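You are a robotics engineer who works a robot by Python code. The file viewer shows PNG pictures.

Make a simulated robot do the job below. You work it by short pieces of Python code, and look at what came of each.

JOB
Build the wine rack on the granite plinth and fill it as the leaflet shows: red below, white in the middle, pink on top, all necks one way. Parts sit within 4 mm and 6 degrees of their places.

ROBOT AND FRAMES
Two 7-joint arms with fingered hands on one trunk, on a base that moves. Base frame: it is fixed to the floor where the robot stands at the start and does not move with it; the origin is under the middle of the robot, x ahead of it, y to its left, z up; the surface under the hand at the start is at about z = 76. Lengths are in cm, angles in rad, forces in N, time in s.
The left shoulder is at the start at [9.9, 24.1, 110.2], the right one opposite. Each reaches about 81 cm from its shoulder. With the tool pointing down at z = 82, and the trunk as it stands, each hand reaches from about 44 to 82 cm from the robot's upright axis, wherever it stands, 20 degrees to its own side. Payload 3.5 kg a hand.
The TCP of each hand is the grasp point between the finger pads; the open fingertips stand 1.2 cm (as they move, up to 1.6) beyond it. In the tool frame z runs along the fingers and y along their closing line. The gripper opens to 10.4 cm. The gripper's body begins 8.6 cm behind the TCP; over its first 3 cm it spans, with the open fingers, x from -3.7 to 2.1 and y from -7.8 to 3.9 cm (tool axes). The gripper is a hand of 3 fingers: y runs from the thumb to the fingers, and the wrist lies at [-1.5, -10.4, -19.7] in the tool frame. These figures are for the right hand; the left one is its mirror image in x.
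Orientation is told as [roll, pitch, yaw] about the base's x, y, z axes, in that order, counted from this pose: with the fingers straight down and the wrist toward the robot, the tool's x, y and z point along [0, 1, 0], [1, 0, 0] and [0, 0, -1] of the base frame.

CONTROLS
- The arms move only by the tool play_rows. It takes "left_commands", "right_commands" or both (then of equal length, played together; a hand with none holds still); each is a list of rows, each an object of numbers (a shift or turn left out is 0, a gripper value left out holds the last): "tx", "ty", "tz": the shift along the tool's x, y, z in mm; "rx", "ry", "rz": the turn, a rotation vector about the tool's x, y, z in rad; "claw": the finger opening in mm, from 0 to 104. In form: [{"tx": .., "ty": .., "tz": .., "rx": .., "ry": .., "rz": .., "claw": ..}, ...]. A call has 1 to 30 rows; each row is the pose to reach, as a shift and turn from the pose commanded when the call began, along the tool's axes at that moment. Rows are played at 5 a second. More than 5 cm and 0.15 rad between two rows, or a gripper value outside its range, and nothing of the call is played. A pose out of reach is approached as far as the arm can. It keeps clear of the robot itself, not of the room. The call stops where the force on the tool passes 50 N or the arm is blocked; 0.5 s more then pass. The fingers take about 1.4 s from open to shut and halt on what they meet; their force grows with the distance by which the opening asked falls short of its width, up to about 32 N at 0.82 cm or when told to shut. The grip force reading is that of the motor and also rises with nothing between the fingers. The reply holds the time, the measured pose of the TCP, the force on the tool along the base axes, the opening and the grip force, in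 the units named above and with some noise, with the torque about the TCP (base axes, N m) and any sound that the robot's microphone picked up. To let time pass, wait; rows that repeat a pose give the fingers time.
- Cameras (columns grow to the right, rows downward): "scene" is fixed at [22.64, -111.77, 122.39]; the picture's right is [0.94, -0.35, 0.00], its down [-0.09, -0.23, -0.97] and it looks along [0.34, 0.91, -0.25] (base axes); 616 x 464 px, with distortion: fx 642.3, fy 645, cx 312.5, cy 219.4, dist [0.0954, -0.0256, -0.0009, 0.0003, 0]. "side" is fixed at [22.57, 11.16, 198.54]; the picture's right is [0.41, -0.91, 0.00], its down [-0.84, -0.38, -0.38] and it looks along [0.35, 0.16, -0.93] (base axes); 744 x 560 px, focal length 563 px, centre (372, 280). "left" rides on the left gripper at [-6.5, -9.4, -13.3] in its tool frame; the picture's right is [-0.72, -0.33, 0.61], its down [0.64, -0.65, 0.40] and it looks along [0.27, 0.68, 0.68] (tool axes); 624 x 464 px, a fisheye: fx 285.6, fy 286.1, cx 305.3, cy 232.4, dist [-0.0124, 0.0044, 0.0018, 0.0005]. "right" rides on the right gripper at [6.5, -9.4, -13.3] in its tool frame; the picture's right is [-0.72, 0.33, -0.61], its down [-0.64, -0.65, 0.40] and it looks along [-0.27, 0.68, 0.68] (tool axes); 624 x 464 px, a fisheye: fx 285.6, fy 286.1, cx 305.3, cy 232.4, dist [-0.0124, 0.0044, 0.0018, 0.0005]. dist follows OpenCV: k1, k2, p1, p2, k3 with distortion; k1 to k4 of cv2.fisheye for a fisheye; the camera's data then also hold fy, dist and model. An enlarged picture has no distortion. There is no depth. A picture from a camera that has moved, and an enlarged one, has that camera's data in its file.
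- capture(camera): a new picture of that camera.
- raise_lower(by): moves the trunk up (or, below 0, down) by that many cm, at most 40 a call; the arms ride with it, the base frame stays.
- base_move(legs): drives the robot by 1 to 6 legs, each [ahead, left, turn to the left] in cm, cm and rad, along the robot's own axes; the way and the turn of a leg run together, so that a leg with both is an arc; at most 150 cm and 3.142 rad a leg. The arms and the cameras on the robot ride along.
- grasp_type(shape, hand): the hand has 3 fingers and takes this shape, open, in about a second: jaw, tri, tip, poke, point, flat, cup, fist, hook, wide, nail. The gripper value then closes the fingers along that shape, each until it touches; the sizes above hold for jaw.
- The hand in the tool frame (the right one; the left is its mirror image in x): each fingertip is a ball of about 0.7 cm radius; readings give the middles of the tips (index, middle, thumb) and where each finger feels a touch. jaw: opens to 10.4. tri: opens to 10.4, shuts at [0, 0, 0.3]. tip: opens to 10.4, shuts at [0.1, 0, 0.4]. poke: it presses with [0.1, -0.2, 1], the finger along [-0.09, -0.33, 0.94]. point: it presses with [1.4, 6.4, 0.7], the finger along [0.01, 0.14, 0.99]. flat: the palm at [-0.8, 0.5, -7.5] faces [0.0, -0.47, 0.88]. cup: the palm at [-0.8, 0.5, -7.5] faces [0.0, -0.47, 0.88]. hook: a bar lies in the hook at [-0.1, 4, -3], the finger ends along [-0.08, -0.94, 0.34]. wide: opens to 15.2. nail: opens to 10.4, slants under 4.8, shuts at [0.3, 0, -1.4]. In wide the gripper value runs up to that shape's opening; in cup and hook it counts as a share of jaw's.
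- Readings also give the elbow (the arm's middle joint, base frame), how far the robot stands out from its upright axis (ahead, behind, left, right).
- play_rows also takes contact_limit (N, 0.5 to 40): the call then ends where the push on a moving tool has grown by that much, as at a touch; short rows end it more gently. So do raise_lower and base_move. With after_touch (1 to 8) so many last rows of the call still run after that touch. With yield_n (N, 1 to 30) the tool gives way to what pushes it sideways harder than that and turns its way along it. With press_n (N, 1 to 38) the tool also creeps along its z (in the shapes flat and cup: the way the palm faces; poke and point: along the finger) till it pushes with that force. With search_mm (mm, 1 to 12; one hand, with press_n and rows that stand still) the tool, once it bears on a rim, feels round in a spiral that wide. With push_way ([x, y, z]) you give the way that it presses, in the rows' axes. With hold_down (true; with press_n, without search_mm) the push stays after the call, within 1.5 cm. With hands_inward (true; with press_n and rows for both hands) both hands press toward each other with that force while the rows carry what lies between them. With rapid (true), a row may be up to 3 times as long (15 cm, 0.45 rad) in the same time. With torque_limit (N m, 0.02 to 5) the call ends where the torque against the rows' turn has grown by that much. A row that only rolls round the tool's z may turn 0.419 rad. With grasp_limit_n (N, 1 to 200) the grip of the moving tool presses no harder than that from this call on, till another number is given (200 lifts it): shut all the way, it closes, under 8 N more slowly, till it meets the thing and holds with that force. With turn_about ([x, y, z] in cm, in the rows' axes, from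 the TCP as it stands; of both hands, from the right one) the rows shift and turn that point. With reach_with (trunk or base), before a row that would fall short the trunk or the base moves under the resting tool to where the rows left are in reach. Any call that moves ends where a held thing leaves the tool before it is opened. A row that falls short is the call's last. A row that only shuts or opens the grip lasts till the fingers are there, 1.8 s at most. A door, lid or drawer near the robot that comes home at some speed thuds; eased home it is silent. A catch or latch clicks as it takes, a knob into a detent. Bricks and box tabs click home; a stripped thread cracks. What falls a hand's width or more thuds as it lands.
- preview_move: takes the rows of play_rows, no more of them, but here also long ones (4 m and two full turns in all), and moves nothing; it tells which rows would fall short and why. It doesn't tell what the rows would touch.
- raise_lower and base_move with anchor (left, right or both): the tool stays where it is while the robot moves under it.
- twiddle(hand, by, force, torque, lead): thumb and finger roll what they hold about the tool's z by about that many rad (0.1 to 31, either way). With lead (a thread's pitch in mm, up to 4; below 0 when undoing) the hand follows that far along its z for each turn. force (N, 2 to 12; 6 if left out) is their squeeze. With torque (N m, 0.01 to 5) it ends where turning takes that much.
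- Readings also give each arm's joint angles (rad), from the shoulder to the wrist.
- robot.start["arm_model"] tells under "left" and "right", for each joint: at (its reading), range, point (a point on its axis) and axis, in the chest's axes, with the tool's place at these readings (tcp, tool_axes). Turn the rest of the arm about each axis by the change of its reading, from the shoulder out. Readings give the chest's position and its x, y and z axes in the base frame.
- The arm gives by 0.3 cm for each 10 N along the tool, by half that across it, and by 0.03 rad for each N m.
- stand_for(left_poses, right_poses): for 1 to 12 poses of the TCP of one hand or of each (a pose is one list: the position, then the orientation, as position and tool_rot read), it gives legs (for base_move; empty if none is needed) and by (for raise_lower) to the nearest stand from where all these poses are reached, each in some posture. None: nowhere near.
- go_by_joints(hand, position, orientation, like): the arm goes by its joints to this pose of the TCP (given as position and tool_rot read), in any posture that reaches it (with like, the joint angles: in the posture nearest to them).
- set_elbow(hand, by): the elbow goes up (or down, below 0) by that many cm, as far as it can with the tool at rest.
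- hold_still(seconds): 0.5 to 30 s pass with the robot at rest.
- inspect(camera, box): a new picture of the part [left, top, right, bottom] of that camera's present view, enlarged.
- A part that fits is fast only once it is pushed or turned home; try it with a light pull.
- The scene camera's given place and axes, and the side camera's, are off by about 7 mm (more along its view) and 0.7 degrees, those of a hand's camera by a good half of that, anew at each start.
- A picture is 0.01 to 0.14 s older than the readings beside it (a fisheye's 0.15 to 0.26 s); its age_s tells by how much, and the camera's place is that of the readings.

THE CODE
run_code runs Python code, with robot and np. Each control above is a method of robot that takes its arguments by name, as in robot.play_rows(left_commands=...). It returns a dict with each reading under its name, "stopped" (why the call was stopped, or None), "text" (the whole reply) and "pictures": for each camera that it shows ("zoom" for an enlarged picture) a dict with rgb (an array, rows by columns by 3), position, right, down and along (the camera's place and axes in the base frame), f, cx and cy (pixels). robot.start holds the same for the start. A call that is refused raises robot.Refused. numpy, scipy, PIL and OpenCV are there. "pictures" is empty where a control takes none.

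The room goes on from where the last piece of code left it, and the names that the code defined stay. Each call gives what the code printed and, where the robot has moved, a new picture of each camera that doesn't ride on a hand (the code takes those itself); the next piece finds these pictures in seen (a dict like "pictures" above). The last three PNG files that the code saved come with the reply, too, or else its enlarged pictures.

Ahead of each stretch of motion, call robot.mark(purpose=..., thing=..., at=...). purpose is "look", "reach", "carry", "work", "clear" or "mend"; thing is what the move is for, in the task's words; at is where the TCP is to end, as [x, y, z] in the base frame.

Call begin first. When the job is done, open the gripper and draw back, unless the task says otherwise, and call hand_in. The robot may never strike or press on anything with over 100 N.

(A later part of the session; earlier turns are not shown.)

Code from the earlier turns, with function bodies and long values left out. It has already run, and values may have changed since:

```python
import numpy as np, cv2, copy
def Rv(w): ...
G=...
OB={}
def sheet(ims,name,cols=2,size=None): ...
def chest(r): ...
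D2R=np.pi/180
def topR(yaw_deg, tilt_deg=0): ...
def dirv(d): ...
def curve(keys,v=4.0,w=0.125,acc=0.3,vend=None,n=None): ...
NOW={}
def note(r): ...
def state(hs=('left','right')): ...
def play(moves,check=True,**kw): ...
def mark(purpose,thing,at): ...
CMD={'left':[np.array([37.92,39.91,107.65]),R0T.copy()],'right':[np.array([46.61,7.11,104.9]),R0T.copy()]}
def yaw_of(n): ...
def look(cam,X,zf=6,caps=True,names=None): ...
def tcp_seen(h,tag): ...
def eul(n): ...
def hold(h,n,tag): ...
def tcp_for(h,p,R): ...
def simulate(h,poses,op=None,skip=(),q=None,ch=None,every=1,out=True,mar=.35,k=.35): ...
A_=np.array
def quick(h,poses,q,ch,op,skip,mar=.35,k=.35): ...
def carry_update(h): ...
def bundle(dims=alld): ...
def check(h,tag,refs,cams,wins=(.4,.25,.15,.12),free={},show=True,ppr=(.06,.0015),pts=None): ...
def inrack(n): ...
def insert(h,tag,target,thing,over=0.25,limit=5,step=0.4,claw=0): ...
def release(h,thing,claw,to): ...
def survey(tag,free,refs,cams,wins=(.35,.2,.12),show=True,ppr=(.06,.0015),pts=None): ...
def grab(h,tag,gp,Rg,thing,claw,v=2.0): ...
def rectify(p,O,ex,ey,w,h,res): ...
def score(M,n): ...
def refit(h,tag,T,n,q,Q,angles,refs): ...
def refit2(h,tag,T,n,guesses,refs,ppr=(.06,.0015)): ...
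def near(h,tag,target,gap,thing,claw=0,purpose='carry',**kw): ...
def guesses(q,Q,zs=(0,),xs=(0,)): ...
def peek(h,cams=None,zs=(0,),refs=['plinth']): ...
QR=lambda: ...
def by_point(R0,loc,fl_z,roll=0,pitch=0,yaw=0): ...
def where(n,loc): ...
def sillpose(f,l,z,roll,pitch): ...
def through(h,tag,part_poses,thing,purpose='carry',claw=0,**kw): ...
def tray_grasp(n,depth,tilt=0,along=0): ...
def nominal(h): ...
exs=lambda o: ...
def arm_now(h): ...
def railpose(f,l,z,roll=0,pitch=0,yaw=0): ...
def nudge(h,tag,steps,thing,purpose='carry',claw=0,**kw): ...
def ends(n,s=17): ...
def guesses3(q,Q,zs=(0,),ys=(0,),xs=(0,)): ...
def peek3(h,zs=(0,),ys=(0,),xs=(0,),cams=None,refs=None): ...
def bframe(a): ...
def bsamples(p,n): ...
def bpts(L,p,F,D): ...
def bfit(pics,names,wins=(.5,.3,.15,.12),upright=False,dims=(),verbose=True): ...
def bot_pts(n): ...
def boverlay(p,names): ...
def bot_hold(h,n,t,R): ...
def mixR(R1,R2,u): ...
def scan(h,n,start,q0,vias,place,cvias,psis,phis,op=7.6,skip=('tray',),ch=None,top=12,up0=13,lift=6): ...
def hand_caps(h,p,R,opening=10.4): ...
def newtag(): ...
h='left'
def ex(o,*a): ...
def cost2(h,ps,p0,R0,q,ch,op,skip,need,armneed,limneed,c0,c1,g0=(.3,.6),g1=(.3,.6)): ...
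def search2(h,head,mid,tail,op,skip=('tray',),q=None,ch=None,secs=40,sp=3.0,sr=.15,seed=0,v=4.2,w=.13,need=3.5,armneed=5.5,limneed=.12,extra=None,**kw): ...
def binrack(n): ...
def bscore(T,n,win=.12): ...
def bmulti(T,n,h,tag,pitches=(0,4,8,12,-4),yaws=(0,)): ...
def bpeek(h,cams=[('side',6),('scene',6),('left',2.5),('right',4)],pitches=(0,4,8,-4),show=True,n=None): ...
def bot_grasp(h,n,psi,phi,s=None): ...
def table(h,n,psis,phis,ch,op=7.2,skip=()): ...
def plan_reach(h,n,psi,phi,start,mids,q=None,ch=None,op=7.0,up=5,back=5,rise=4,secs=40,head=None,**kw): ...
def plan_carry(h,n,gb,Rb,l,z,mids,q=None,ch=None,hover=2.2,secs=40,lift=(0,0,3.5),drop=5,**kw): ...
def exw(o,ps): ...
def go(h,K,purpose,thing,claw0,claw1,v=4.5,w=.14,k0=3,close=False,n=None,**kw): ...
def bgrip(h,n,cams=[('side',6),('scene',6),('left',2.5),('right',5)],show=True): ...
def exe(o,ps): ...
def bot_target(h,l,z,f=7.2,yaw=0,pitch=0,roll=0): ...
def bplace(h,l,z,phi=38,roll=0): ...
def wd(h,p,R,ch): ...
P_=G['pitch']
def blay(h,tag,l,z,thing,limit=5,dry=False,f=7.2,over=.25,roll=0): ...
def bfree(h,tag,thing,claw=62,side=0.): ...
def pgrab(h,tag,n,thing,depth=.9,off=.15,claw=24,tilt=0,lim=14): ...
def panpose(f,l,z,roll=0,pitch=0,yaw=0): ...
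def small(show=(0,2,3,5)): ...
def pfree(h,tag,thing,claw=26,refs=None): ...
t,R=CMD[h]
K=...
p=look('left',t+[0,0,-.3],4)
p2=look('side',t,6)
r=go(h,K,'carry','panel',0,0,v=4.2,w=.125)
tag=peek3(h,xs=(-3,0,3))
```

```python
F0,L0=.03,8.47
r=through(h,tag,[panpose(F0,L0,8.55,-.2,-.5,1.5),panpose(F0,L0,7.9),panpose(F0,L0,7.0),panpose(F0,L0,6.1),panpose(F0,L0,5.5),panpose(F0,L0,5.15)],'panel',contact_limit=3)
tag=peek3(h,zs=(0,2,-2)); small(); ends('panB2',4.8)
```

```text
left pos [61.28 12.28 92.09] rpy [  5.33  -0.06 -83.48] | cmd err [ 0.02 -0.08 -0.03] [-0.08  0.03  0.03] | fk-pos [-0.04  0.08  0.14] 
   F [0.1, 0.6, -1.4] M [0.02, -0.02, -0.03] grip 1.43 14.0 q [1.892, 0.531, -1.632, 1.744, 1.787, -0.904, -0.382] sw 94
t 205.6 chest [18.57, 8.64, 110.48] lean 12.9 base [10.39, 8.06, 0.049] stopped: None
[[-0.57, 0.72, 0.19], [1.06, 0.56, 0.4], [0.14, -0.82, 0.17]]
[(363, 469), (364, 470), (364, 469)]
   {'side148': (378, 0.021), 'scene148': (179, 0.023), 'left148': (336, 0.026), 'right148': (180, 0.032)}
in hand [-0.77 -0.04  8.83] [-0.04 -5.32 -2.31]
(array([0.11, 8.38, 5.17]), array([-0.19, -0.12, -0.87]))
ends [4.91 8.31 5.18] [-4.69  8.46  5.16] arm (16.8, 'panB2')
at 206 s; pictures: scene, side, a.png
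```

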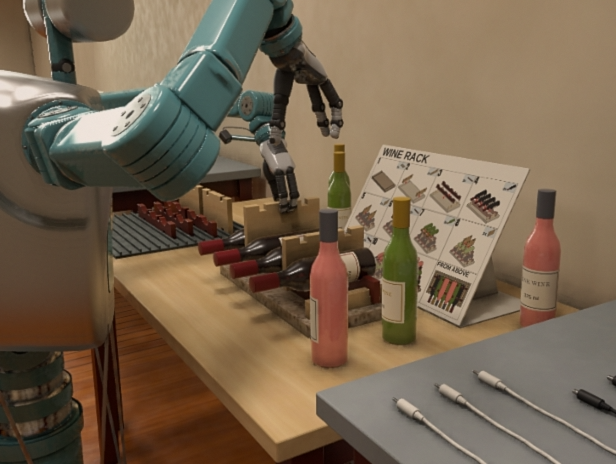

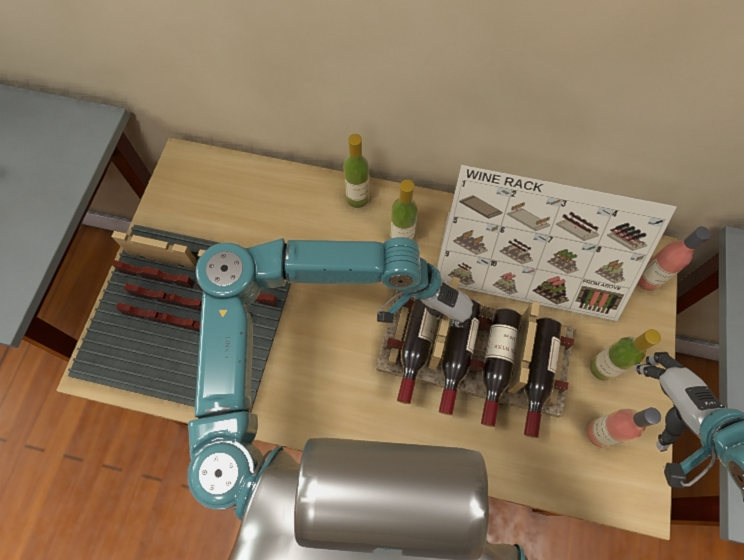

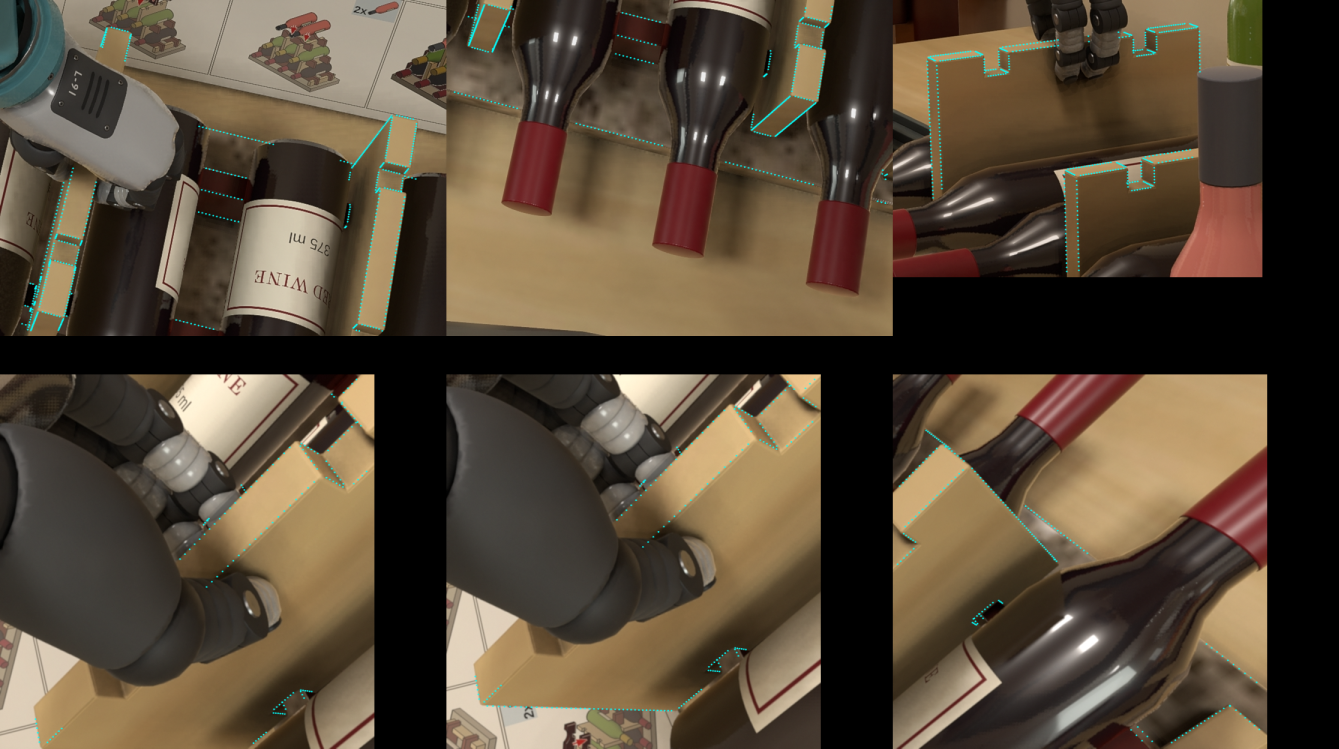

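```python
r=through(h,tag,[panpose(F0,L0,z) for z in (5.1,5.0,4.75,4.4,4.05,3.8,3.55,3.2,2.85,2.55,2.4,2.3)],'panel',contact_limit=3)
tag=peek3(h,zs=(0,2,-2)); small(); ends('panB2',4.8)
```

```text
left pos [61.21 12.41 90.68] rpy [  5.1    0.11 -82.74] | cmd err [0. 0. 0.] [0. 0. 0.] | fk-pos [-0.12  0.04 -0.02] 
   F [0.2, 0.3, -0.3] M [-0.01, -0.02, -0.05] grip 1.42 14.1 q [1.866, 0.534, -1.648, 1.754, 1.751, -0.881, -0.36] sw 94
t 207.8 chest [18.56, 8.64, 110.48] lean 12.9 base [10.39, 8.06, 0.049] stopped: stopped in row 8 (left hand): the force on the tool changed by as much as was asked; the commanded pose now lies on the row's line, as far along as the tool got
[[-0.59, 0.75, 0.21], [1.03, 0.62, 0.43], [0.12, -0.89, 0.21]]
[(346, 522), (343, 524), (350, 522)]
   {'side149': (378, 0.025), 'scene149': (176, 0.025), 'left149': (371, 0.021), 'right149': (231, 0.02)}
in hand [-0.74  0.03  8.8 ] [-0.55 -5.21 -2.2 ]
(array([-0.05,  8.46,  3.68]), array([-0.52,  0.16, -0.18]))
ends [4.75 8.45 3.66] [-4.85  8.48  3.69] arm (16.8, 'panB2')
at 208 s; pictures: scene, side, a.png
```

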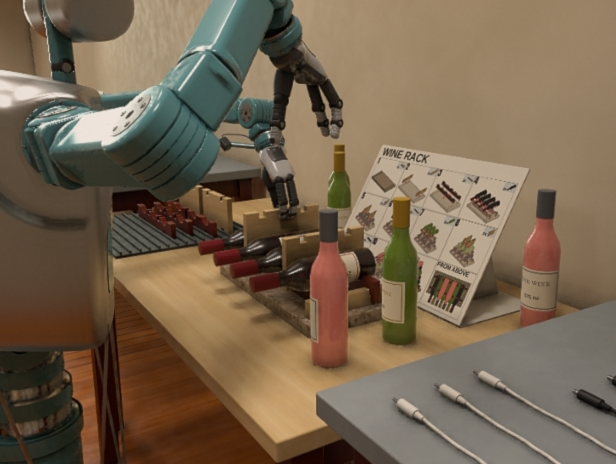

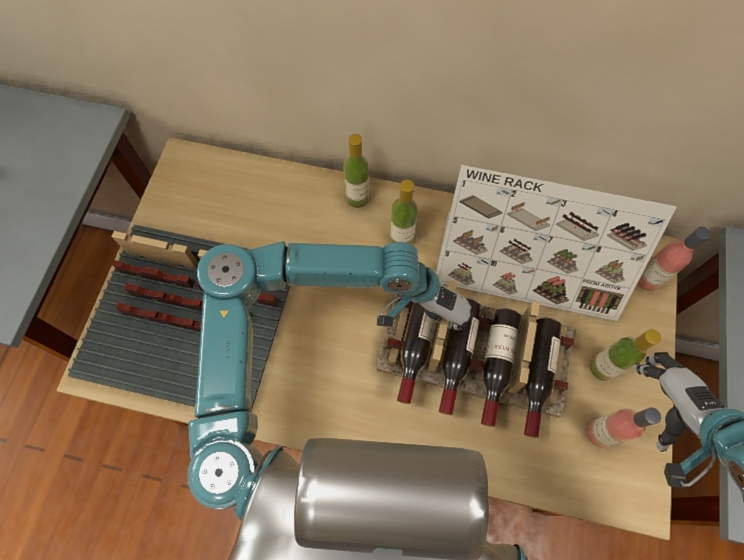

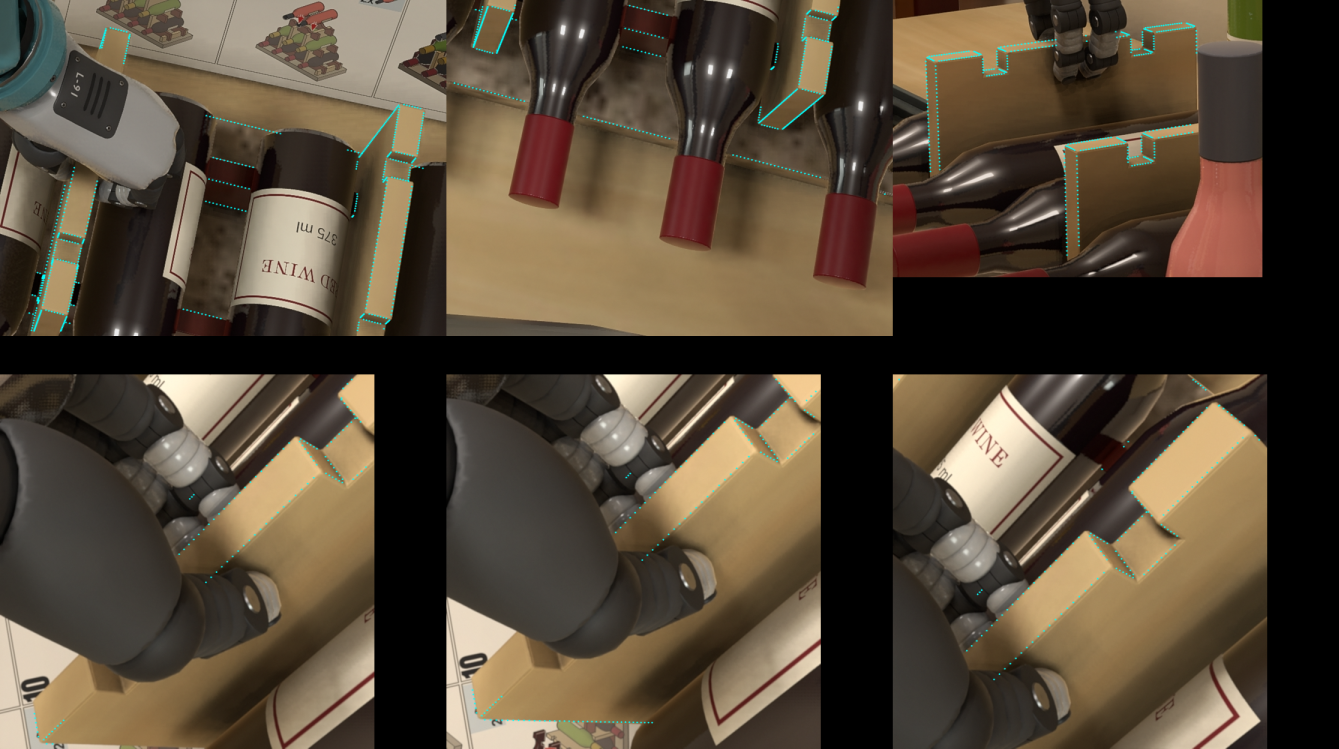

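```python
F0=.07
r=through(h,tag,[panpose(F0,L0,z) for z in (3.72,3.7,3.55,3.2,2.85,2.55,2.4,2.3)],'panel',contact_limit=3.5)
tag=peek3(h,zs=(0,2,-2)); small(); ends('panB2',4.8)
```

```text
left pos [61.31 12.31 89.38] rpy [  5.27   0.57 -82.68] | cmd err [ 0.04 -0.06  0.14] [-0.07 -0.09 -0.16] | fk-pos [-0.    0.03  0.09] 
   F [-0.2, 0.7, 1.4] M [0.02, -0.01, 0.0] grip 1.43 14.0 q [1.845, 0.524, -1.658, 1.744, 1.724, -0.869, -0.36] sw 94
t 209.6 chest [18.55, 8.63, 110.49] lean 12.9 base [10.39, 8.06, 0.049] stopped: None
[[-0.54, 0.66, 0.23], [1.05, 0.64, 0.22], [-0.01, -0.9, 0.23]]
[(262, 465), (261, 464), (263, 467)]
   {'side150': (385, 0.021), 'scene150': (172, 0.018), 'left150': (162, 0.019), 'right150': (231, 0.019)}
in hand [-0.82 -0.05  8.82] [-0.21 -5.36 -2.45]
(array([0.09, 8.47, 2.49]), array([0.26, 0.02, 0.14]))
ends [4.89 8.48 2.49] [-4.71  8.46  2.5 ] arm (16.7, 'panB2')
at 210 s; pictures: scene, side, a.png
```

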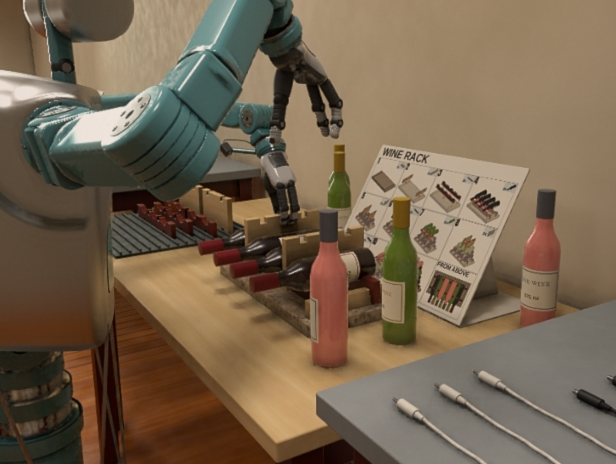

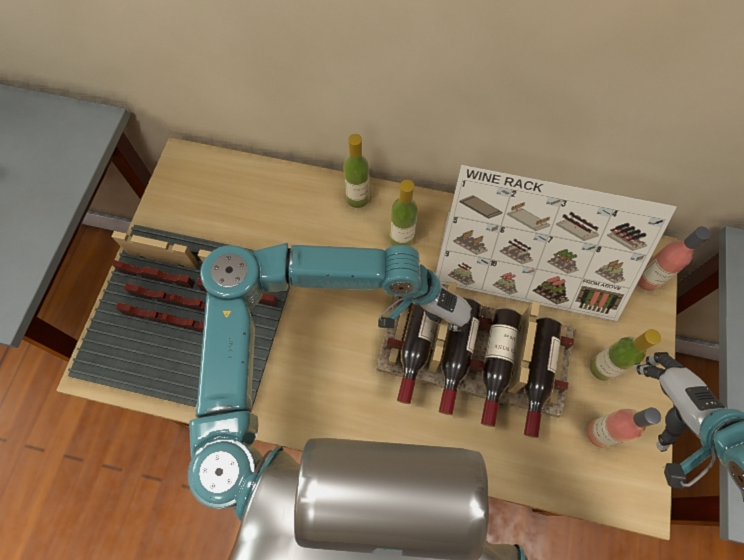

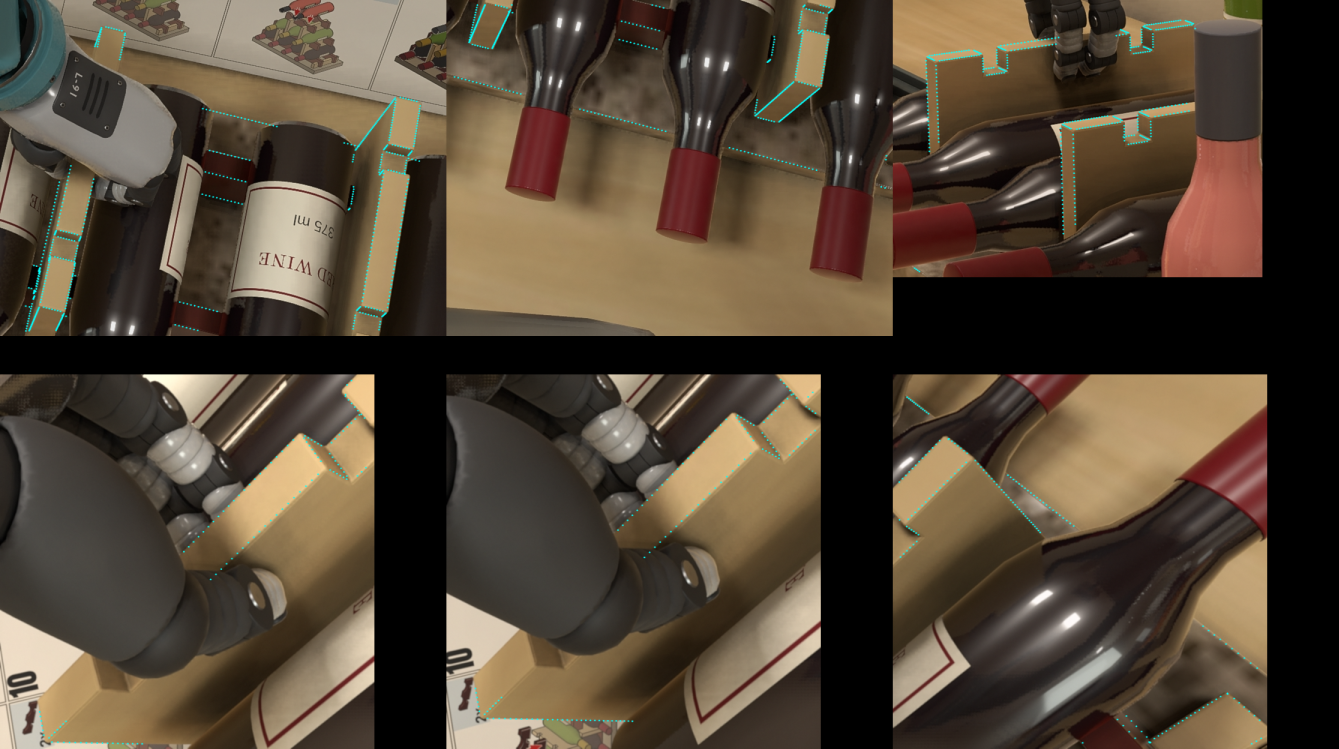

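```python
tag=pfree(h,tag,'panel'); REF=['plinth','sillA','sillB','long1','long2','panA2','panB2']
def rail_grasp(n,hc=2.15,lean=10,along=0,tilt=0):
    """hc: height of the fingers' contact over the rail's underside"""
    Rg=topR(yaw_of(n),tilt)@Rv([-lean*D2R,0,0]); zf=(Rg@A_([0,1.39,.37]))[2]; yo=(Rg@A_([0,0,.3]))[:2]
    return OB[n]['p']+OB[n]['R'][:,0]*along+[-yo[0],-yo[1],hc-zf],Rg
def prof_top(n,x):
    """height of a rail's upper edge at x along it"""
    k=OB[n]['kind']; cs={'mid':(-P_,0,P_),'short':(-P_/2,P_/2)}[k]; L={'mid':G['L3'],'short':G['L2']}[k]; x=np.asarray(x,float); top=np.full(x.shape,G['Hr'])
    rc=(G['cw']**2/4+G['cd']**2)/(2*G['cd'])
    for c in cs:
        d=np.abs(x-c); top=np.where(d<G['cw']/2,G['Hr']-G['cd']+rc-np.sqrt(np.maximum(0,rc*rc-d*d)),top)
    if k=='mid': top=np.where(np.abs(np.abs(x)-P_/2)<G['nw']/2,G['Hr']-G['drt'],top)
    return np.where(np.abs(x)<=L/2,top,-9)
def fine_clear(caps,n):
    xs=np.arange(-14.2,14.21,.1); tp_=prof_top(n,xs); ok=tp_>0; xs,tp_=xs[ok],tp_[ok]; best_=(9,0)
    for i,(a,b,r_) in enumerate(caps):
        for u in np.linspace(0,1,9):
            c=(a+(b-a)*u-OB[n]['p'])@OB[n]['R']; d=np.sqrt((xs-c[0])**2+max(0,abs(c[1])-G['t']/2)**2+np.maximum(0,c[2]-tp_)**2).min()-r_
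            best_=min(best_,(round(d,2),i))
    return best_
for n,nb in (('mid1',['mid2']),('mid2',['shortA','shortB'])):
    for lean in (0,6,10,14):
        gp,Rg=rail_grasp(n,2.15,lean); fw=A_([*dirv(yaw_of(n))[:2],0])
        print(n,lean,'tcp h %.2f'%(gp[2]-76.6),[(o,min(fine_clear(hand_caps(h,gp-fw*off,Rg,o),m) for m in nb)) for o,off in ((1.35,0),(2.0,.1),(2.2,.15),(2.4,.25))],'thumb bottom %.2f'%((gp+Rg@A_([0,-1.39,.25]))[2]-.7-76.6))
```

```text
left pos [61.32 12.23 89.36] rpy [  5.27   0.69 -82.68] | cmd err [-0.04 -0.08 -0.11] [ 0.09  0.06 -0.02] | fk-pos [-0.06  0.16 -0.07] 
   F [0.6, 0.1, -0.2] M [-0.01, 0.02, 0.0] grip 2.7 0.1 q [1.843, 0.524, -1.66, 1.744, 1.723, -0.869, -0.358] sw 94
t 211.1 chest [18.56, 8.64, 110.48] lean 12.9 base [10.39, 8.06, 0.049] stopped: None
None [[-0.65, 1.93, 0.35], [1.15, 1.97, 0.33], [0.1, -1.98, 0.39]]
   {'side151': (382, 0.02), 'scene151': (168, 0.019), 'left151': (187, 0.02), 'right151': (230, 0.018)}
[('left151', array([ 0.07, -0.01,  0.01]), array([0.01, 0.01, 0.02])), ('right151', array([ 0.01, -0.11, -0.02]), array([-0.1 , -0.04, -0.01]))]
panB2 (array([0.09, 8.48, 2.49]), array([0.43, 0.01, 0.13]))
mid1 0 tcp h 2.52 [(1.35, (np.float64(0.39), 9)), (2.0, (np.float64(0.25), 9)), (2.2, (np.float64(0.22), 9)), (2.4, (np.float64(0.24), 9))] thumb bottom 1.57
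mid1 6 tcp h 2.37 [(1.35, (np.float64(0.55), 9)), (2.0, (np.float64(0.42), 9)), (2.2, (np.float64(0.39), 9)), (2.4, (np.float64(0.42), 9))] thumb bottom 1.28
mid1 10 tcp h 2.27 [(1.35, (np.float64(0.67), 9)), (2.0, (np.float64(0.55), 9)), (2.2, (np.float64(0.53), 9)), (2.4, (np.float64(0.56), 9))] thumb bottom 1.09
mid1 14 tcp h 2.17 [(1.35, (np.float64(0.8), 9)), (2.0, (np.float64(0.69), 9)), (2.2, (np.float64(0.68), 9)), (2.4, (np.float64(0.71), 9))] thumb bottom 0.90
mid2 0 tcp h 2.52 [(1.35, (np.float64(0.04), 9)), (2.0, (np.float64(-0.09), 9)), (2.2, (np.float64(-0.11), 9)), (2.4, (np.float64(-0.09), 9))] thumb bottom 1.57
mid2 6 tcp h 2.37 [(1.35, (np.float64(0.29), 9)), (2.0, (np.float64(0.16), 9)), (2.2, (np.float64(0.14), 9)), (2.4, (np.float64(0.16), 9))] thumb bottom 1.28
mid2 10 tcp h 2.27 [(1.35, (np.float64(0.47), 9)), (2.0, (np.float64(0.33), 9)), (2.2, (np.float64(0.3), 9)), (2.4, (np.float64(0.33), 9))] thumb bottom 1.09
mid2 14 tcp h 2.17 [(1.35, (np.float64(0.63), 9)), (2.0, (np.float64(0.49), 9)), (2.2, (np.float64(0.47), 9)), (2.4, (np.float64(0.49), 9))] thumb bottom 0.90
at 211 s; pictures: scene, side, a.png
```

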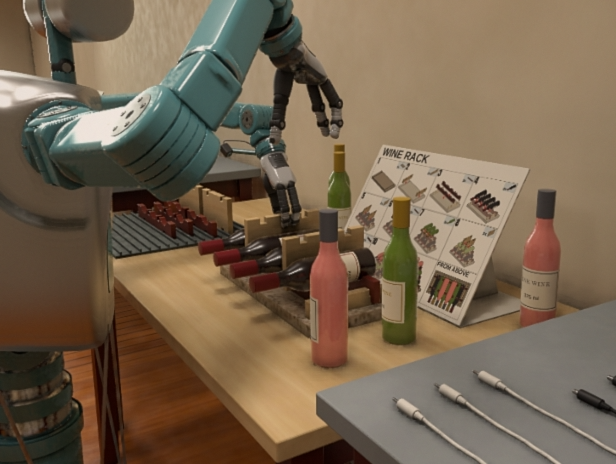

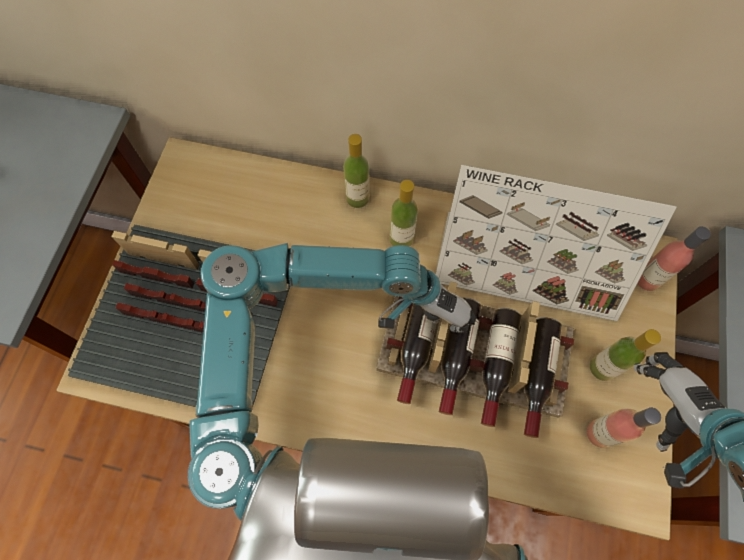

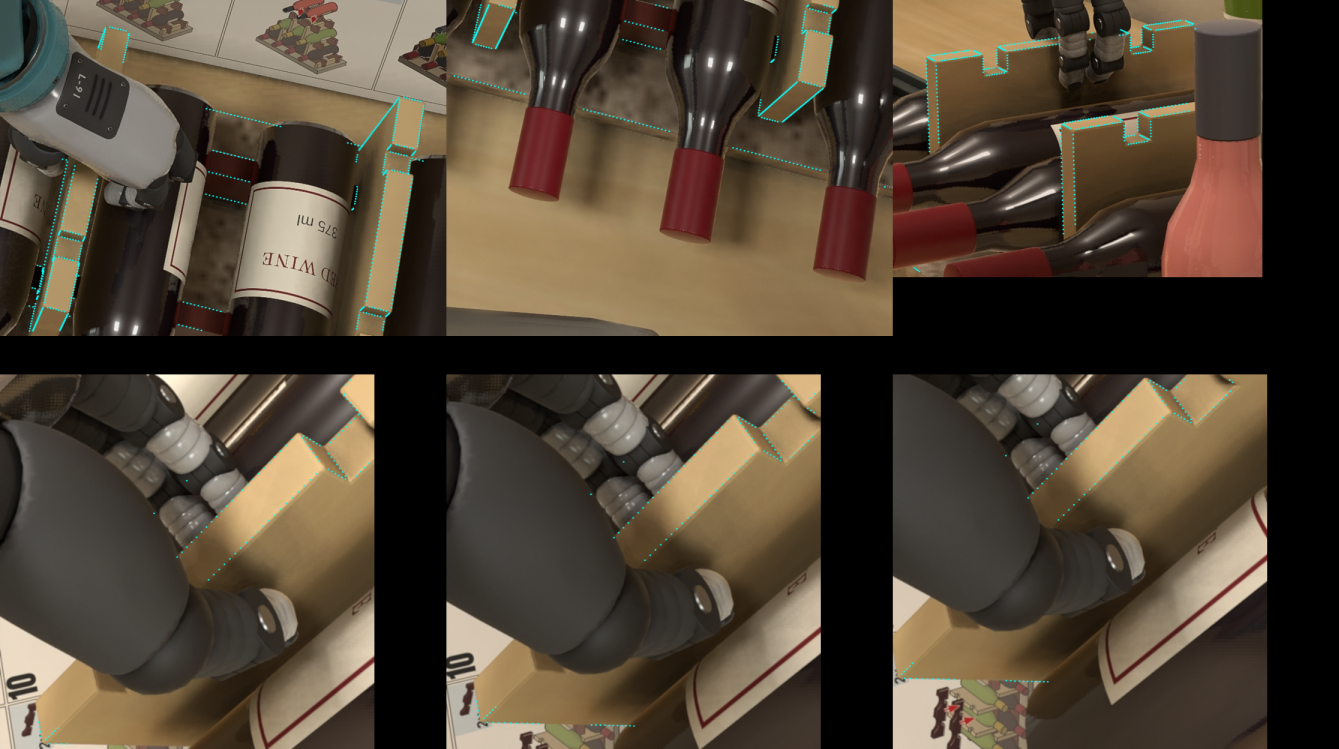

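```python
t,R=CMD[h]; gp,Rg=rail_grasp('mid1',2.1,4); fw=A_([*dirv(yaw_of('mid1'))[:2],0]); pre=gp+[0,0,3.0]-fw*.25
mid=[(A_([62,22,99.]),mixR(R,Rg,.2)),(A_([54,44,99.]),mixR(R,Rg,.6)),(A_([43,62,94.]),mixR(R,Rg,.95))]
K=search2(h,[(t,R),(t+[0,0,5],R)],mid,[(pre+[0,0,5],Rg),(pre,Rg)],2.6,secs=70,limneed=.15,v=4.7,w=.14,extra=lambda o,ps:exw(o,ps)+25*max(0,.22-o['lim'][-1]))
ps=curve(K,v=4.7,w=.14); q1=simulate(h,ps,2.5,skip=()); print(simulate.W)
simulate(h,[(gp,Rg)],2.2,q=q1,skip=('mid1',))
```

```text
cost 9.6 -> 8.5 in 113 rounds {'hand': 0.4, 'held': 99, 'arm': 16.2, 'body': 14.9} {'hand': 0.7, 'held': 99, 'arm': 18.3, 'body': 19.7}
   via [ 60.9  11.6 100.2] [  5.   0. -82.]
   via [ 55.5  38.6 102.2] [  9.  -8. -55.]
   via [50.2 53.3 96.7] [-5. -6. -9.]
1 [61.4 12.3 90.2] sw 94 [ 1.86  0.52 -1.65  1.74  1.74 -0.88 -0.36] (17.3, 'g2') (0.4, 'panB2') 
2 [61.3 12.3 92.5] sw 93 [ 1.9   0.52 -1.62  1.74  1.77 -0.92 -0.35] (18.5, 'g2') (1.3, 'panB2') 
3 [61.  13.  96.1] sw 93 [ 1.96  0.55 -1.59  1.76  1.82 -0.97 -0.33] (20.9, 'g2') (4.6, 'panB2') 
4 [60.1 16.3 99.1] sw 92 [ 2.02  0.67 -1.56  1.86  1.83 -1.   -0.26] (23.6, 'g2') (7.6, 'panB2') 
5 [ 59.1  20.7 100.3] sw 90 [ 2.05  0.83 -1.55  1.96  1.83 -1.   -0.23] (26.0, 'g2') (10.4, 'panB2') 
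6 [ 58.1  25.3 100.9] sw 88 [ 2.06  1.   -1.55  2.05  1.82 -1.01 -0.21] (27.0, 'mid1') (13.9, 'r4') 
7 [ 57.1  29.9 101.1] sw 86 [ 2.07  1.16 -1.54  2.11  1.82 -1.02 -0.2 ] (26.9, 'mid1') (16.4, 'r4') 
8 [ 56.1  34.5 101.1] sw 83 [ 2.08  1.32 -1.54  2.15  1.82 -1.03 -0.2 ] (27.1, 'mid1') (19.4, 'panA1') 
9 [ 54.9  38.9 100.7] sw 81 [ 2.08  1.47 -1.54  2.17  1.81 -1.03 -0.19] (26.8, 'tray') (16.6, 'panA1') 
10 [ 53.8  42.6 100. ] sw 80 [ 2.08  1.59 -1.54  2.19  1.79 -1.04 -0.15] (26.0, 'tray') (14.7, 'panA1') 
11 [52.7 45.9 99.1] sw 79 [ 2.07  1.7  -1.55  2.19  1.76 -1.04 -0.1 ] (25.6, 'tray') (12.9, 'panA1') 
12 [51.3 49.  97.8] sw 79 [ 2.05  1.79 -1.57  2.2   1.71 -1.03 -0.05] (25.6, 'tray') (11.3, 'panA1') 
13 [49.7 52.3 96.2] sw 80 [ 2.03  1.89 -1.59  2.2   1.66 -1.02 -0.  ] (26.1, 'tray') (10.2, 'panA1') 
14 [47.7 55.7 94.1] sw 81 [ 2.01  2.   -1.62  2.2   1.6  -0.99  0.03] (26.9, 'table') (9.2, 'panA1') 
15 [45.4 59.1 91.7] sw 83 [ 1.98  2.09 -1.67  2.18  1.54 -0.94  0.04] (25.9, 'mid1') (8.5, 'panA1') 
16 [43.4 62.1 89. ] sw 86 [ 1.96  2.16 -1.73  2.15  1.48 -0.88  0.04] (24.1, 'mid1') (6.9, 'mid1') 
17 [41.8 64.2 86.4] sw 88 [ 1.95  2.2  -1.81  2.12  1.42 -0.81  0.04] (22.2, 'mid1') (4.4, 'mid1') 
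18 [41.  65.3 84.2] sw 91 [ 1.95  2.21 -1.88  2.09  1.37 -0.75  0.04] (20.5, 'mid1') (2.4, 'mid1') 
19 [40.7 65.7 82.6] sw 92 [ 1.96  2.21 -1.93  2.07  1.34 -0.7   0.04] (19.2, 'mid1') (1.2, 'mid1') 
20 [40.7 65.7 82. ] sw 93 [ 1.96  2.21 -1.96  2.06  1.33 -0.68  0.05] (18.7, 'mid1') (0.6, 'mid1') 
{'arm': (17.3, 'g2'), 'hand': (0.4, 'panB2'), 'held': (99, ''), 'short': 0, 'lim': 0.31, 'sw': 94, 'n': 20}
1 [41.  65.8 79. ] sw 96 [ 1.98  2.18 -2.07  2.02  1.27 -0.59  0.07] (16.0, 'tray') (-0.1, 'mid2')
at 211 s; pictures: none, as the robot has not moved
```

```python
r=go(h,K,'reach','middle rail',26,23,v=4.7,k0=4)
tag=newtag(); survey(tag,{n:[0,1,3,5] for n in ('mid1','mid2')},['panA1','panB1','shortA','shortB'],[('side',6),('scene',6),('left',3)],show=False); small()
for n in ('mid1','mid2'): print(n,OB[n]['p'],eul(n))
t,R=tcp_seen(h,tag); print(t,(t-OB['mid1']['p'])@OB['mid1']['R'])
```

```text
left pos [40.57 65.7  82.15] rpy [ 0.11 -4.18 11.34] | cmd err [-0.14 -0.    0.18] [ 0.15 -0.16  0.24] | fk-pos [-0.1  -0.19 -0.  ] 
   F [-0.7, -0.2, 0.0] M [0.02, -0.02, 0.0] grip 2.14 0.0 q [1.941, 2.227, -1.929, 2.08, 1.342, -0.682, 0.044] sw 94
t 215.6 chest [18.77, 8.51, 110.09] lean 13.1 base [10.39, 8.06, 0.049] stopped: None
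None [[-0.65, 1.93, 0.35], [1.16, 1.86, 0.4], [0.02, -2.0, 0.3]]
   {'side152': (317, 0.023), 'scene152': (397, 0.017), 'left152': (909, 0.024)}
[('left152', array([-0.07,  0.1 , -0.03]), array([-0.03, -0.  ,  0.08]))]
mid1 [40.99 65.75 76.6 ] [  0.01  -0.   101.23]
mid2 [45.63 66.67 76.6 ] [ -0.51   0.   101.27]
[40.42 65.7  82.11] [0.06 0.57 5.51]
at 216 s; pictures: scene, side, a.png
```

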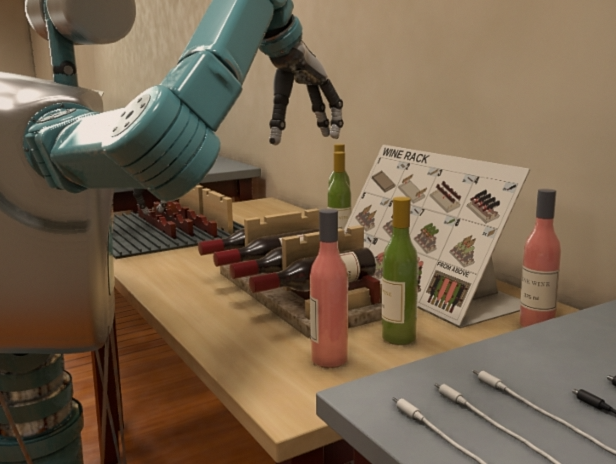

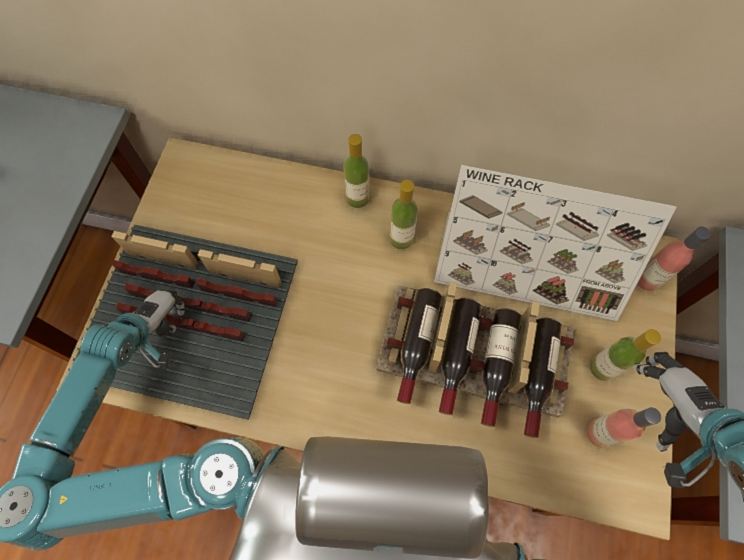

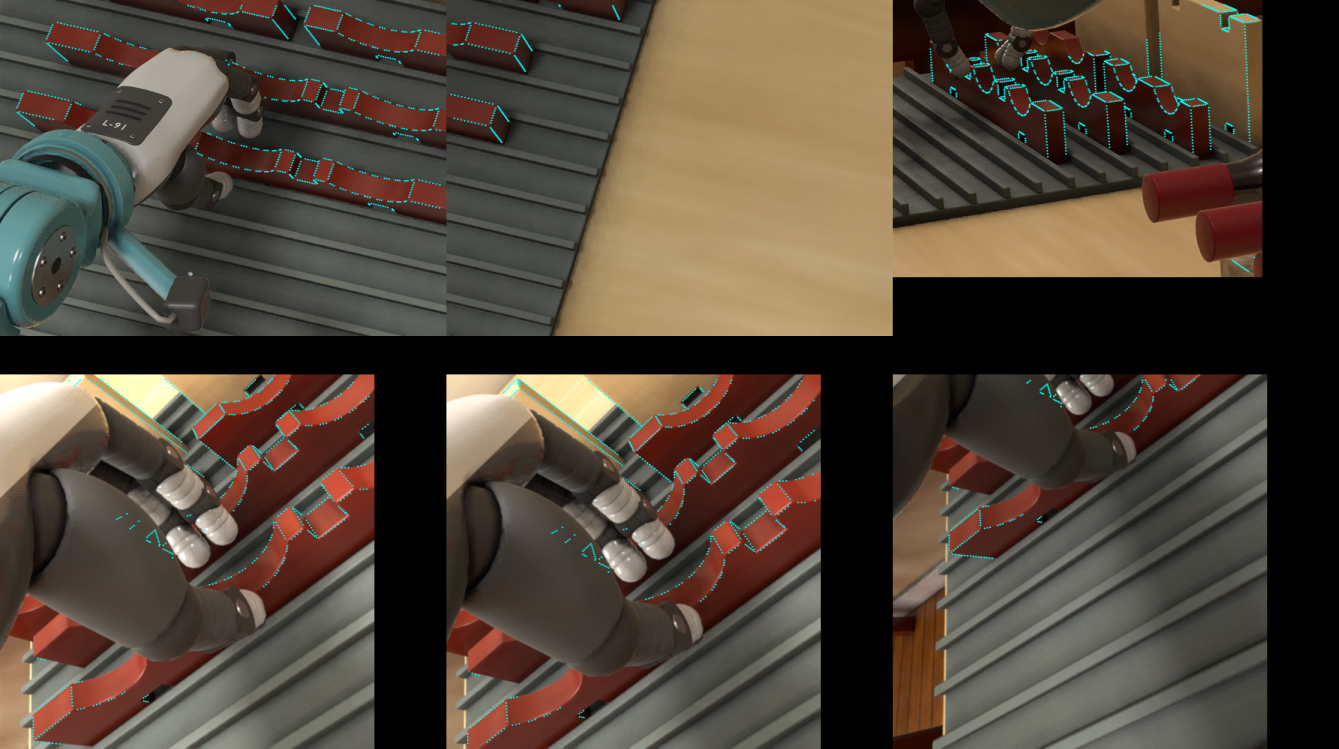

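```python
def rgrab(h,tag,n,thing,hc=2.1,lean=4,off=.1,claw=23,lim=14):
    gp,Rg=rail_grasp(n,hc,lean); fw=A_([*dirv(yaw_of(n))[:2],0]); CMD[h]=list(tcp_seen(h,tag)); p0=CMD[h][0]; g1=gp-fw*off; g2=gp-fw*off*.3
    ps=curve([tuple(CMD[h]),(g1+(p0-g1)*[0,0,.7],Rg),(g1,Rg)],v=1.5); mark('reach',thing,gp)
    r=play({h:(ps+[(g2,Rg)]*3,[claw]*len(ps)+[claw-4,0,0])},grasp_limit_n=lim); state([h]); print(r.get(h+'_touch'),r[h+'_fingertips']); return r
r=rgrab(h,tag,'mid1','middle rail')
tag=newtag(); survey(tag,{'mid1':range(6),'mid2':[0,1,3,5]},['panA1','panB1','shortA','shortB'],[('side',6),('scene',6),('left',3)],show=False); small()
for n in ('mid1','mid2'): print(n,OB[n]['p'],eul(n))
hold(h,'mid1',tag); CMD[h]=list(tcp_seen(h,tag))
```

```text
left pos [40.94 65.8  79.09] rpy [-0.06 -3.67 11.17] | cmd err [0.   0.06 0.12] [-0.12  0.32 -0.06] | fk-pos [-0.06  0.07 -0.04] 
   F [0.3, -0.6, 0.5] M [0.0, 0.01, 0.03] grip 1.67 14.1 q [1.991, 2.185, -2.066, 2.019, 1.279, -0.614, 0.058] sw 96
t 218.0 chest [18.65, 8.67, 110.39] lean 12.9 base [10.39, 8.06, 0.049] stopped: None
[[-0.63, 0.89, 0.26], [1.12, 0.82, 0.28], [-0.11, -0.61, 0.1]] [[-0.67, 1.29, 0.29], [1.12, 1.4, 0.32], [0.0, -1.18, 0.13]]
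   {'side153': (334, 0.021), 'scene153': (386, 0.018), 'left153': (380, 0.016)}
[('left153', array([-0.05,  0.03,  0.01]), array([-0.  , -0.05,  0.1 ]))]
mid1 [41.02 65.86 76.61] [  0.79  -0.02 100.78]
mid2 [45.62 66.67 76.6 ] [ -0.55   0.   101.24]
in hand [-0.06  0.04  2.42] [4.45 0.03 0.51]
at 218 s; pictures: scene, side, a.png
```

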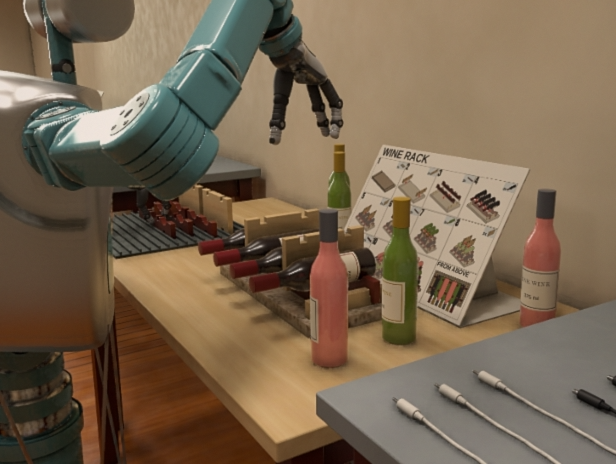

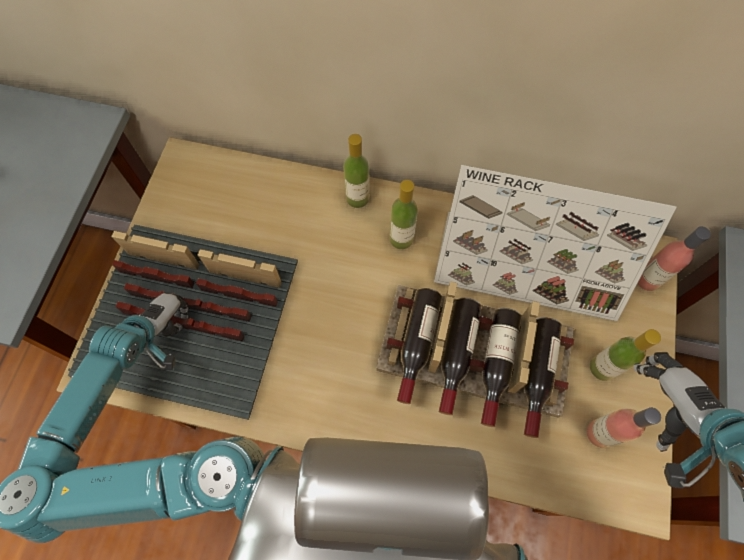

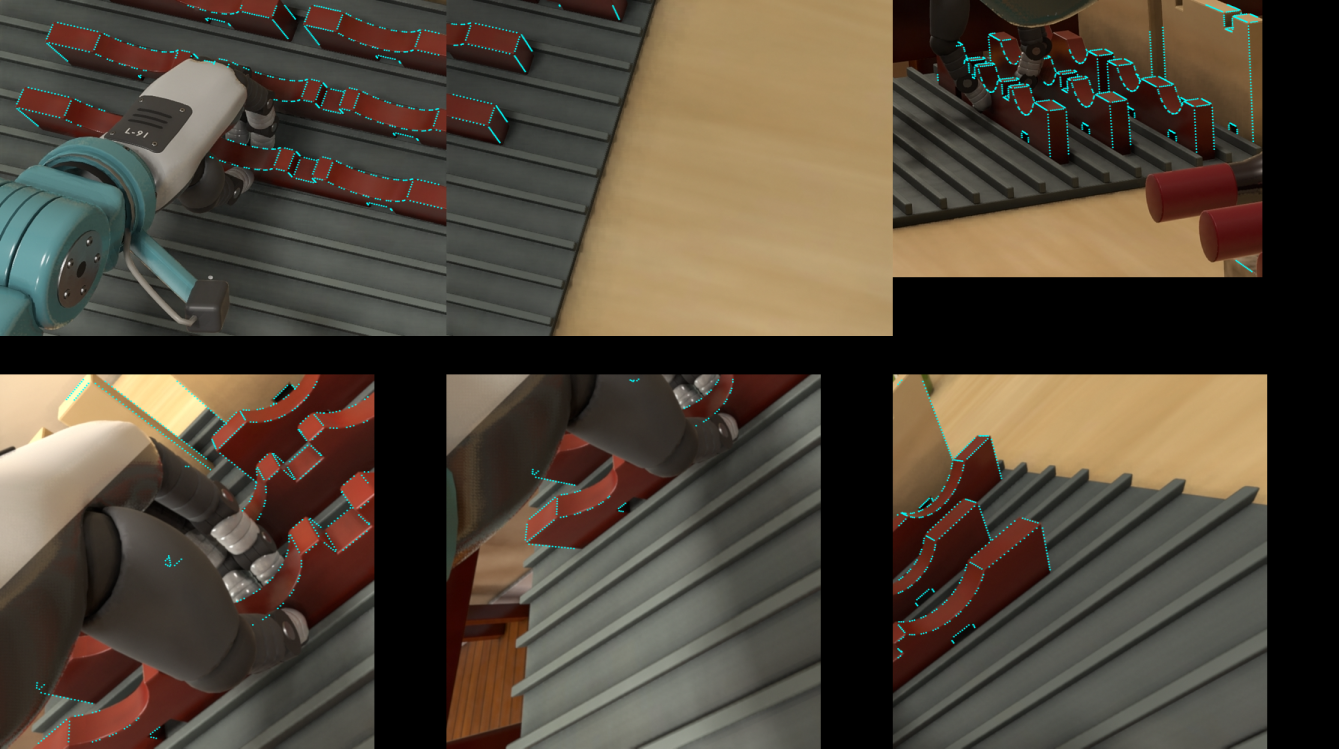

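```python
nominal(h); t,R=CMD[h]
for n in ('panA2','panB2'): print(n,where(n,(G['rs'],0,G['Hp'])),where(n,(-G['rs'],0,G['Hp'])))
hov,tR=tcp_for(h,*railpose(4.9,-.04,13.7))
mid=[(A_([46,56,94.]),mixR(R,tR,.2)),(A_([58,34,100.]),mixR(R,tR,.6)),(A_([66,12,100.]),mixR(R,tR,.95))]
K=search2(h,[(t,R),(t+[-.2,0,6],R)],mid,[(hov+[0,0,4],tR),(hov,tR)],1.5,skip=(),secs=70,limneed=.15,v=4.2,w=.125,extra=exe,need=3.5)
ps=curve(K,v=4.2,w=.125); q1=simulate(h,ps,1.5,skip=()); print(simulate.W)
o=quick(h,ps,np.array(NOW[h+'_joint angles']),chest(NOW),1.5,()); print(np.round(o['body'],1))
```

```text
panA2 [ 4.9  -8.56 12.23] [-4.72 -8.53 12.23]
panB2 [ 4.9   8.41 12.22] [-4.71  8.39 12.22]
cost 17.8 -> 6.6 in 87 rounds {'hand': 0.3, 'held': -0.7, 'arm': 15.8, 'body': 20.3} {'hand': 6.2, 'held': 1.5, 'arm': 19.0, 'body': 7.6}
   via [52.1 51.6 95.2] [ 0. -0.  9.]
   via [59.9 37.  98.5] [-0. -1. 10.]
   via [ 64.6  21.5 100.7] [ 0. -0. 10.]
1 [40.8 65.8 79.8] sw 95 [ 1.99  2.19 -2.04  2.03  1.29 -0.64  0.06] (17.0, 'tray') (0.4, 'mid2') (0.1, 'tray') 
2 [41.1 65.4 81.7] sw 93 [ 1.98  2.2  -1.97  2.07  1.3  -0.69  0.08] (18.8, 'tray') (1.3, 'mid2') (2.0, 'tray') 
3 [42.1 64.1 84.3] sw 90 [ 1.97  2.18 -1.89  2.13  1.3  -0.78  0.15] (21.4, 'tray') (2.9, 'mid2') (2.9, 'mid2') 
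4 [43.8 61.8 87. ] sw 87 [ 1.98  2.13 -1.81  2.2   1.27 -0.89  0.28] (24.0, 'tray') (5.1, 'mid2') (4.2, 'mid2') 
5 [45.9 59.2 89.2] sw 85 [ 2.    2.05 -1.75  2.26  1.24 -0.99  0.41] (25.5, 'mid2') (7.1, 'panA1') (6.1, 'mid2') 
6 [48.  56.3 91.2] sw 84 [ 2.01  1.95 -1.7   2.3   1.22 -1.08  0.55] (26.2, 'tray') (7.1, 'panA1') (8.0, 'panB1') 
7 [50.1 53.4 92.9] sw 83 [ 2.03  1.83 -1.67  2.32  1.21 -1.17  0.68] (25.4, 'tray') (7.4, 'panA1') (7.4, 'panA1') 
8 [52.2 50.3 94.4] sw 83 [ 2.05  1.69 -1.65  2.33  1.21 -1.24  0.81] (25.2, 'tray') (7.9, 'panA1') (7.4, 'panA1') 
9 [54.2 47.1 95.7] sw 84 [ 2.07  1.55 -1.63  2.32  1.21 -1.31  0.93] (25.8, 'tray') (8.7, 'panA1') (7.8, 'panA1') 
10 [56.1 43.7 96.8] sw 85 [ 2.08  1.41 -1.62  2.3   1.2  -1.36  1.04] (26.9, 'tray') (10.5, 'panA1') (8.4, 'panA1') 
11 [57.9 40.2 97.7] sw 87 [ 2.09  1.26 -1.61  2.27  1.2  -1.41  1.15] (28.2, 'tray') (13.2, 'panA1') (9.0, 'panA1') 
12 [59.5 36.6 98.4] sw 89 [ 2.09  1.11 -1.6   2.23  1.2  -1.45  1.25] (28.3, 'panA1') (16.4, 'panA1') (9.6, 'panA1') 
13 [60.9 32.9 99. ] sw 91 [ 2.1   0.97 -1.6   2.18  1.2  -1.49  1.33] (27.4, 'panA1') (15.0, 'g2') (8.4, 'panB2') 
14 [62.2 29.1 99.5] sw 93 [ 2.1   0.83 -1.6   2.11  1.2  -1.52  1.4 ] (26.9, 'panA1') (13.6, 'g2') (7.0, 'panB2') 
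15 [63.3 25.2 99.7] sw 95 [ 2.1   0.69 -1.6   2.03  1.2  -1.54  1.46] (26.2, 'panB2') (12.8, 'g2') (7.0, 'panB2') 
16 [64.2 21.3 99.8] sw 97 [ 2.09  0.55 -1.6   1.95  1.2  -1.56  1.5 ] (24.8, 'panB2') (10.7, 'panB2') (7.0, 'panB2') 
17 [65.1 17.4 99.6] sw 98 [ 2.09  0.42 -1.6   1.85  1.2  -1.57  1.54] (23.7, 'panB2') (8.6, 'panB2') (6.8, 'panB2') 
18 [65.9 13.5 99.2] sw 99 [ 2.07  0.29 -1.6   1.74  1.19 -1.57  1.56] (22.8, 'panB2') (7.6, 'panB2') (6.4, 'panB2') 
19 [66.6  9.9 98.4] sw 100 [ 2.06  0.17 -1.61  1.62  1.18 -1.56  1.57] (22.1, 'panB2') (7.0, 'panB2') (5.6, 'panA2') 
20 [67.1  7.2 97.3] sw 100 [ 2.04  0.08 -1.62  1.53  1.17 -1.54  1.57] (21.3, 'panB2') (7.1, 'panB2') (4.5, 'panA2') 
21 [67.4  5.5 96. ] sw 100 [ 2.01  0.02 -1.64  1.47  1.15 -1.53  1.58] (20.3, 'panB2') (7.2, 'panB2') (3.2, 'panA2') 
22 [67.5  5.  94.8] sw 100 [ 1.99  0.   -1.66  1.45  1.13 -1.51  1.59] (19.3, 'panB2') (6.7, 'r3') (2.0, 'panA2') 
23 [67.5  4.9 94.2] sw 100 [ 1.98 -0.   -1.66  1.45  1.12 -1.51  1.6 ] (18.7, 'panB2') (6.2, 'r3') (1.5, 'panA2') 
{'arm': (17.0, 'tray'), 'hand': (0.4, 'mid2'), 'held': (0.1, 'tray'), 'short': 0, 'lim': 0.18, 'sw': 101, 'n': 23}
[20.3 20.3 20.4 20.9 21.5 22.2 22.7 21.7 20.4 19.3 18.7 18.4 17.8 17.3 16.2 14.6 12.9 11.2  9.5  8.3  7.6  7.4  7.5]
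at 218 s; pictures: none, as the robot has not moved
```

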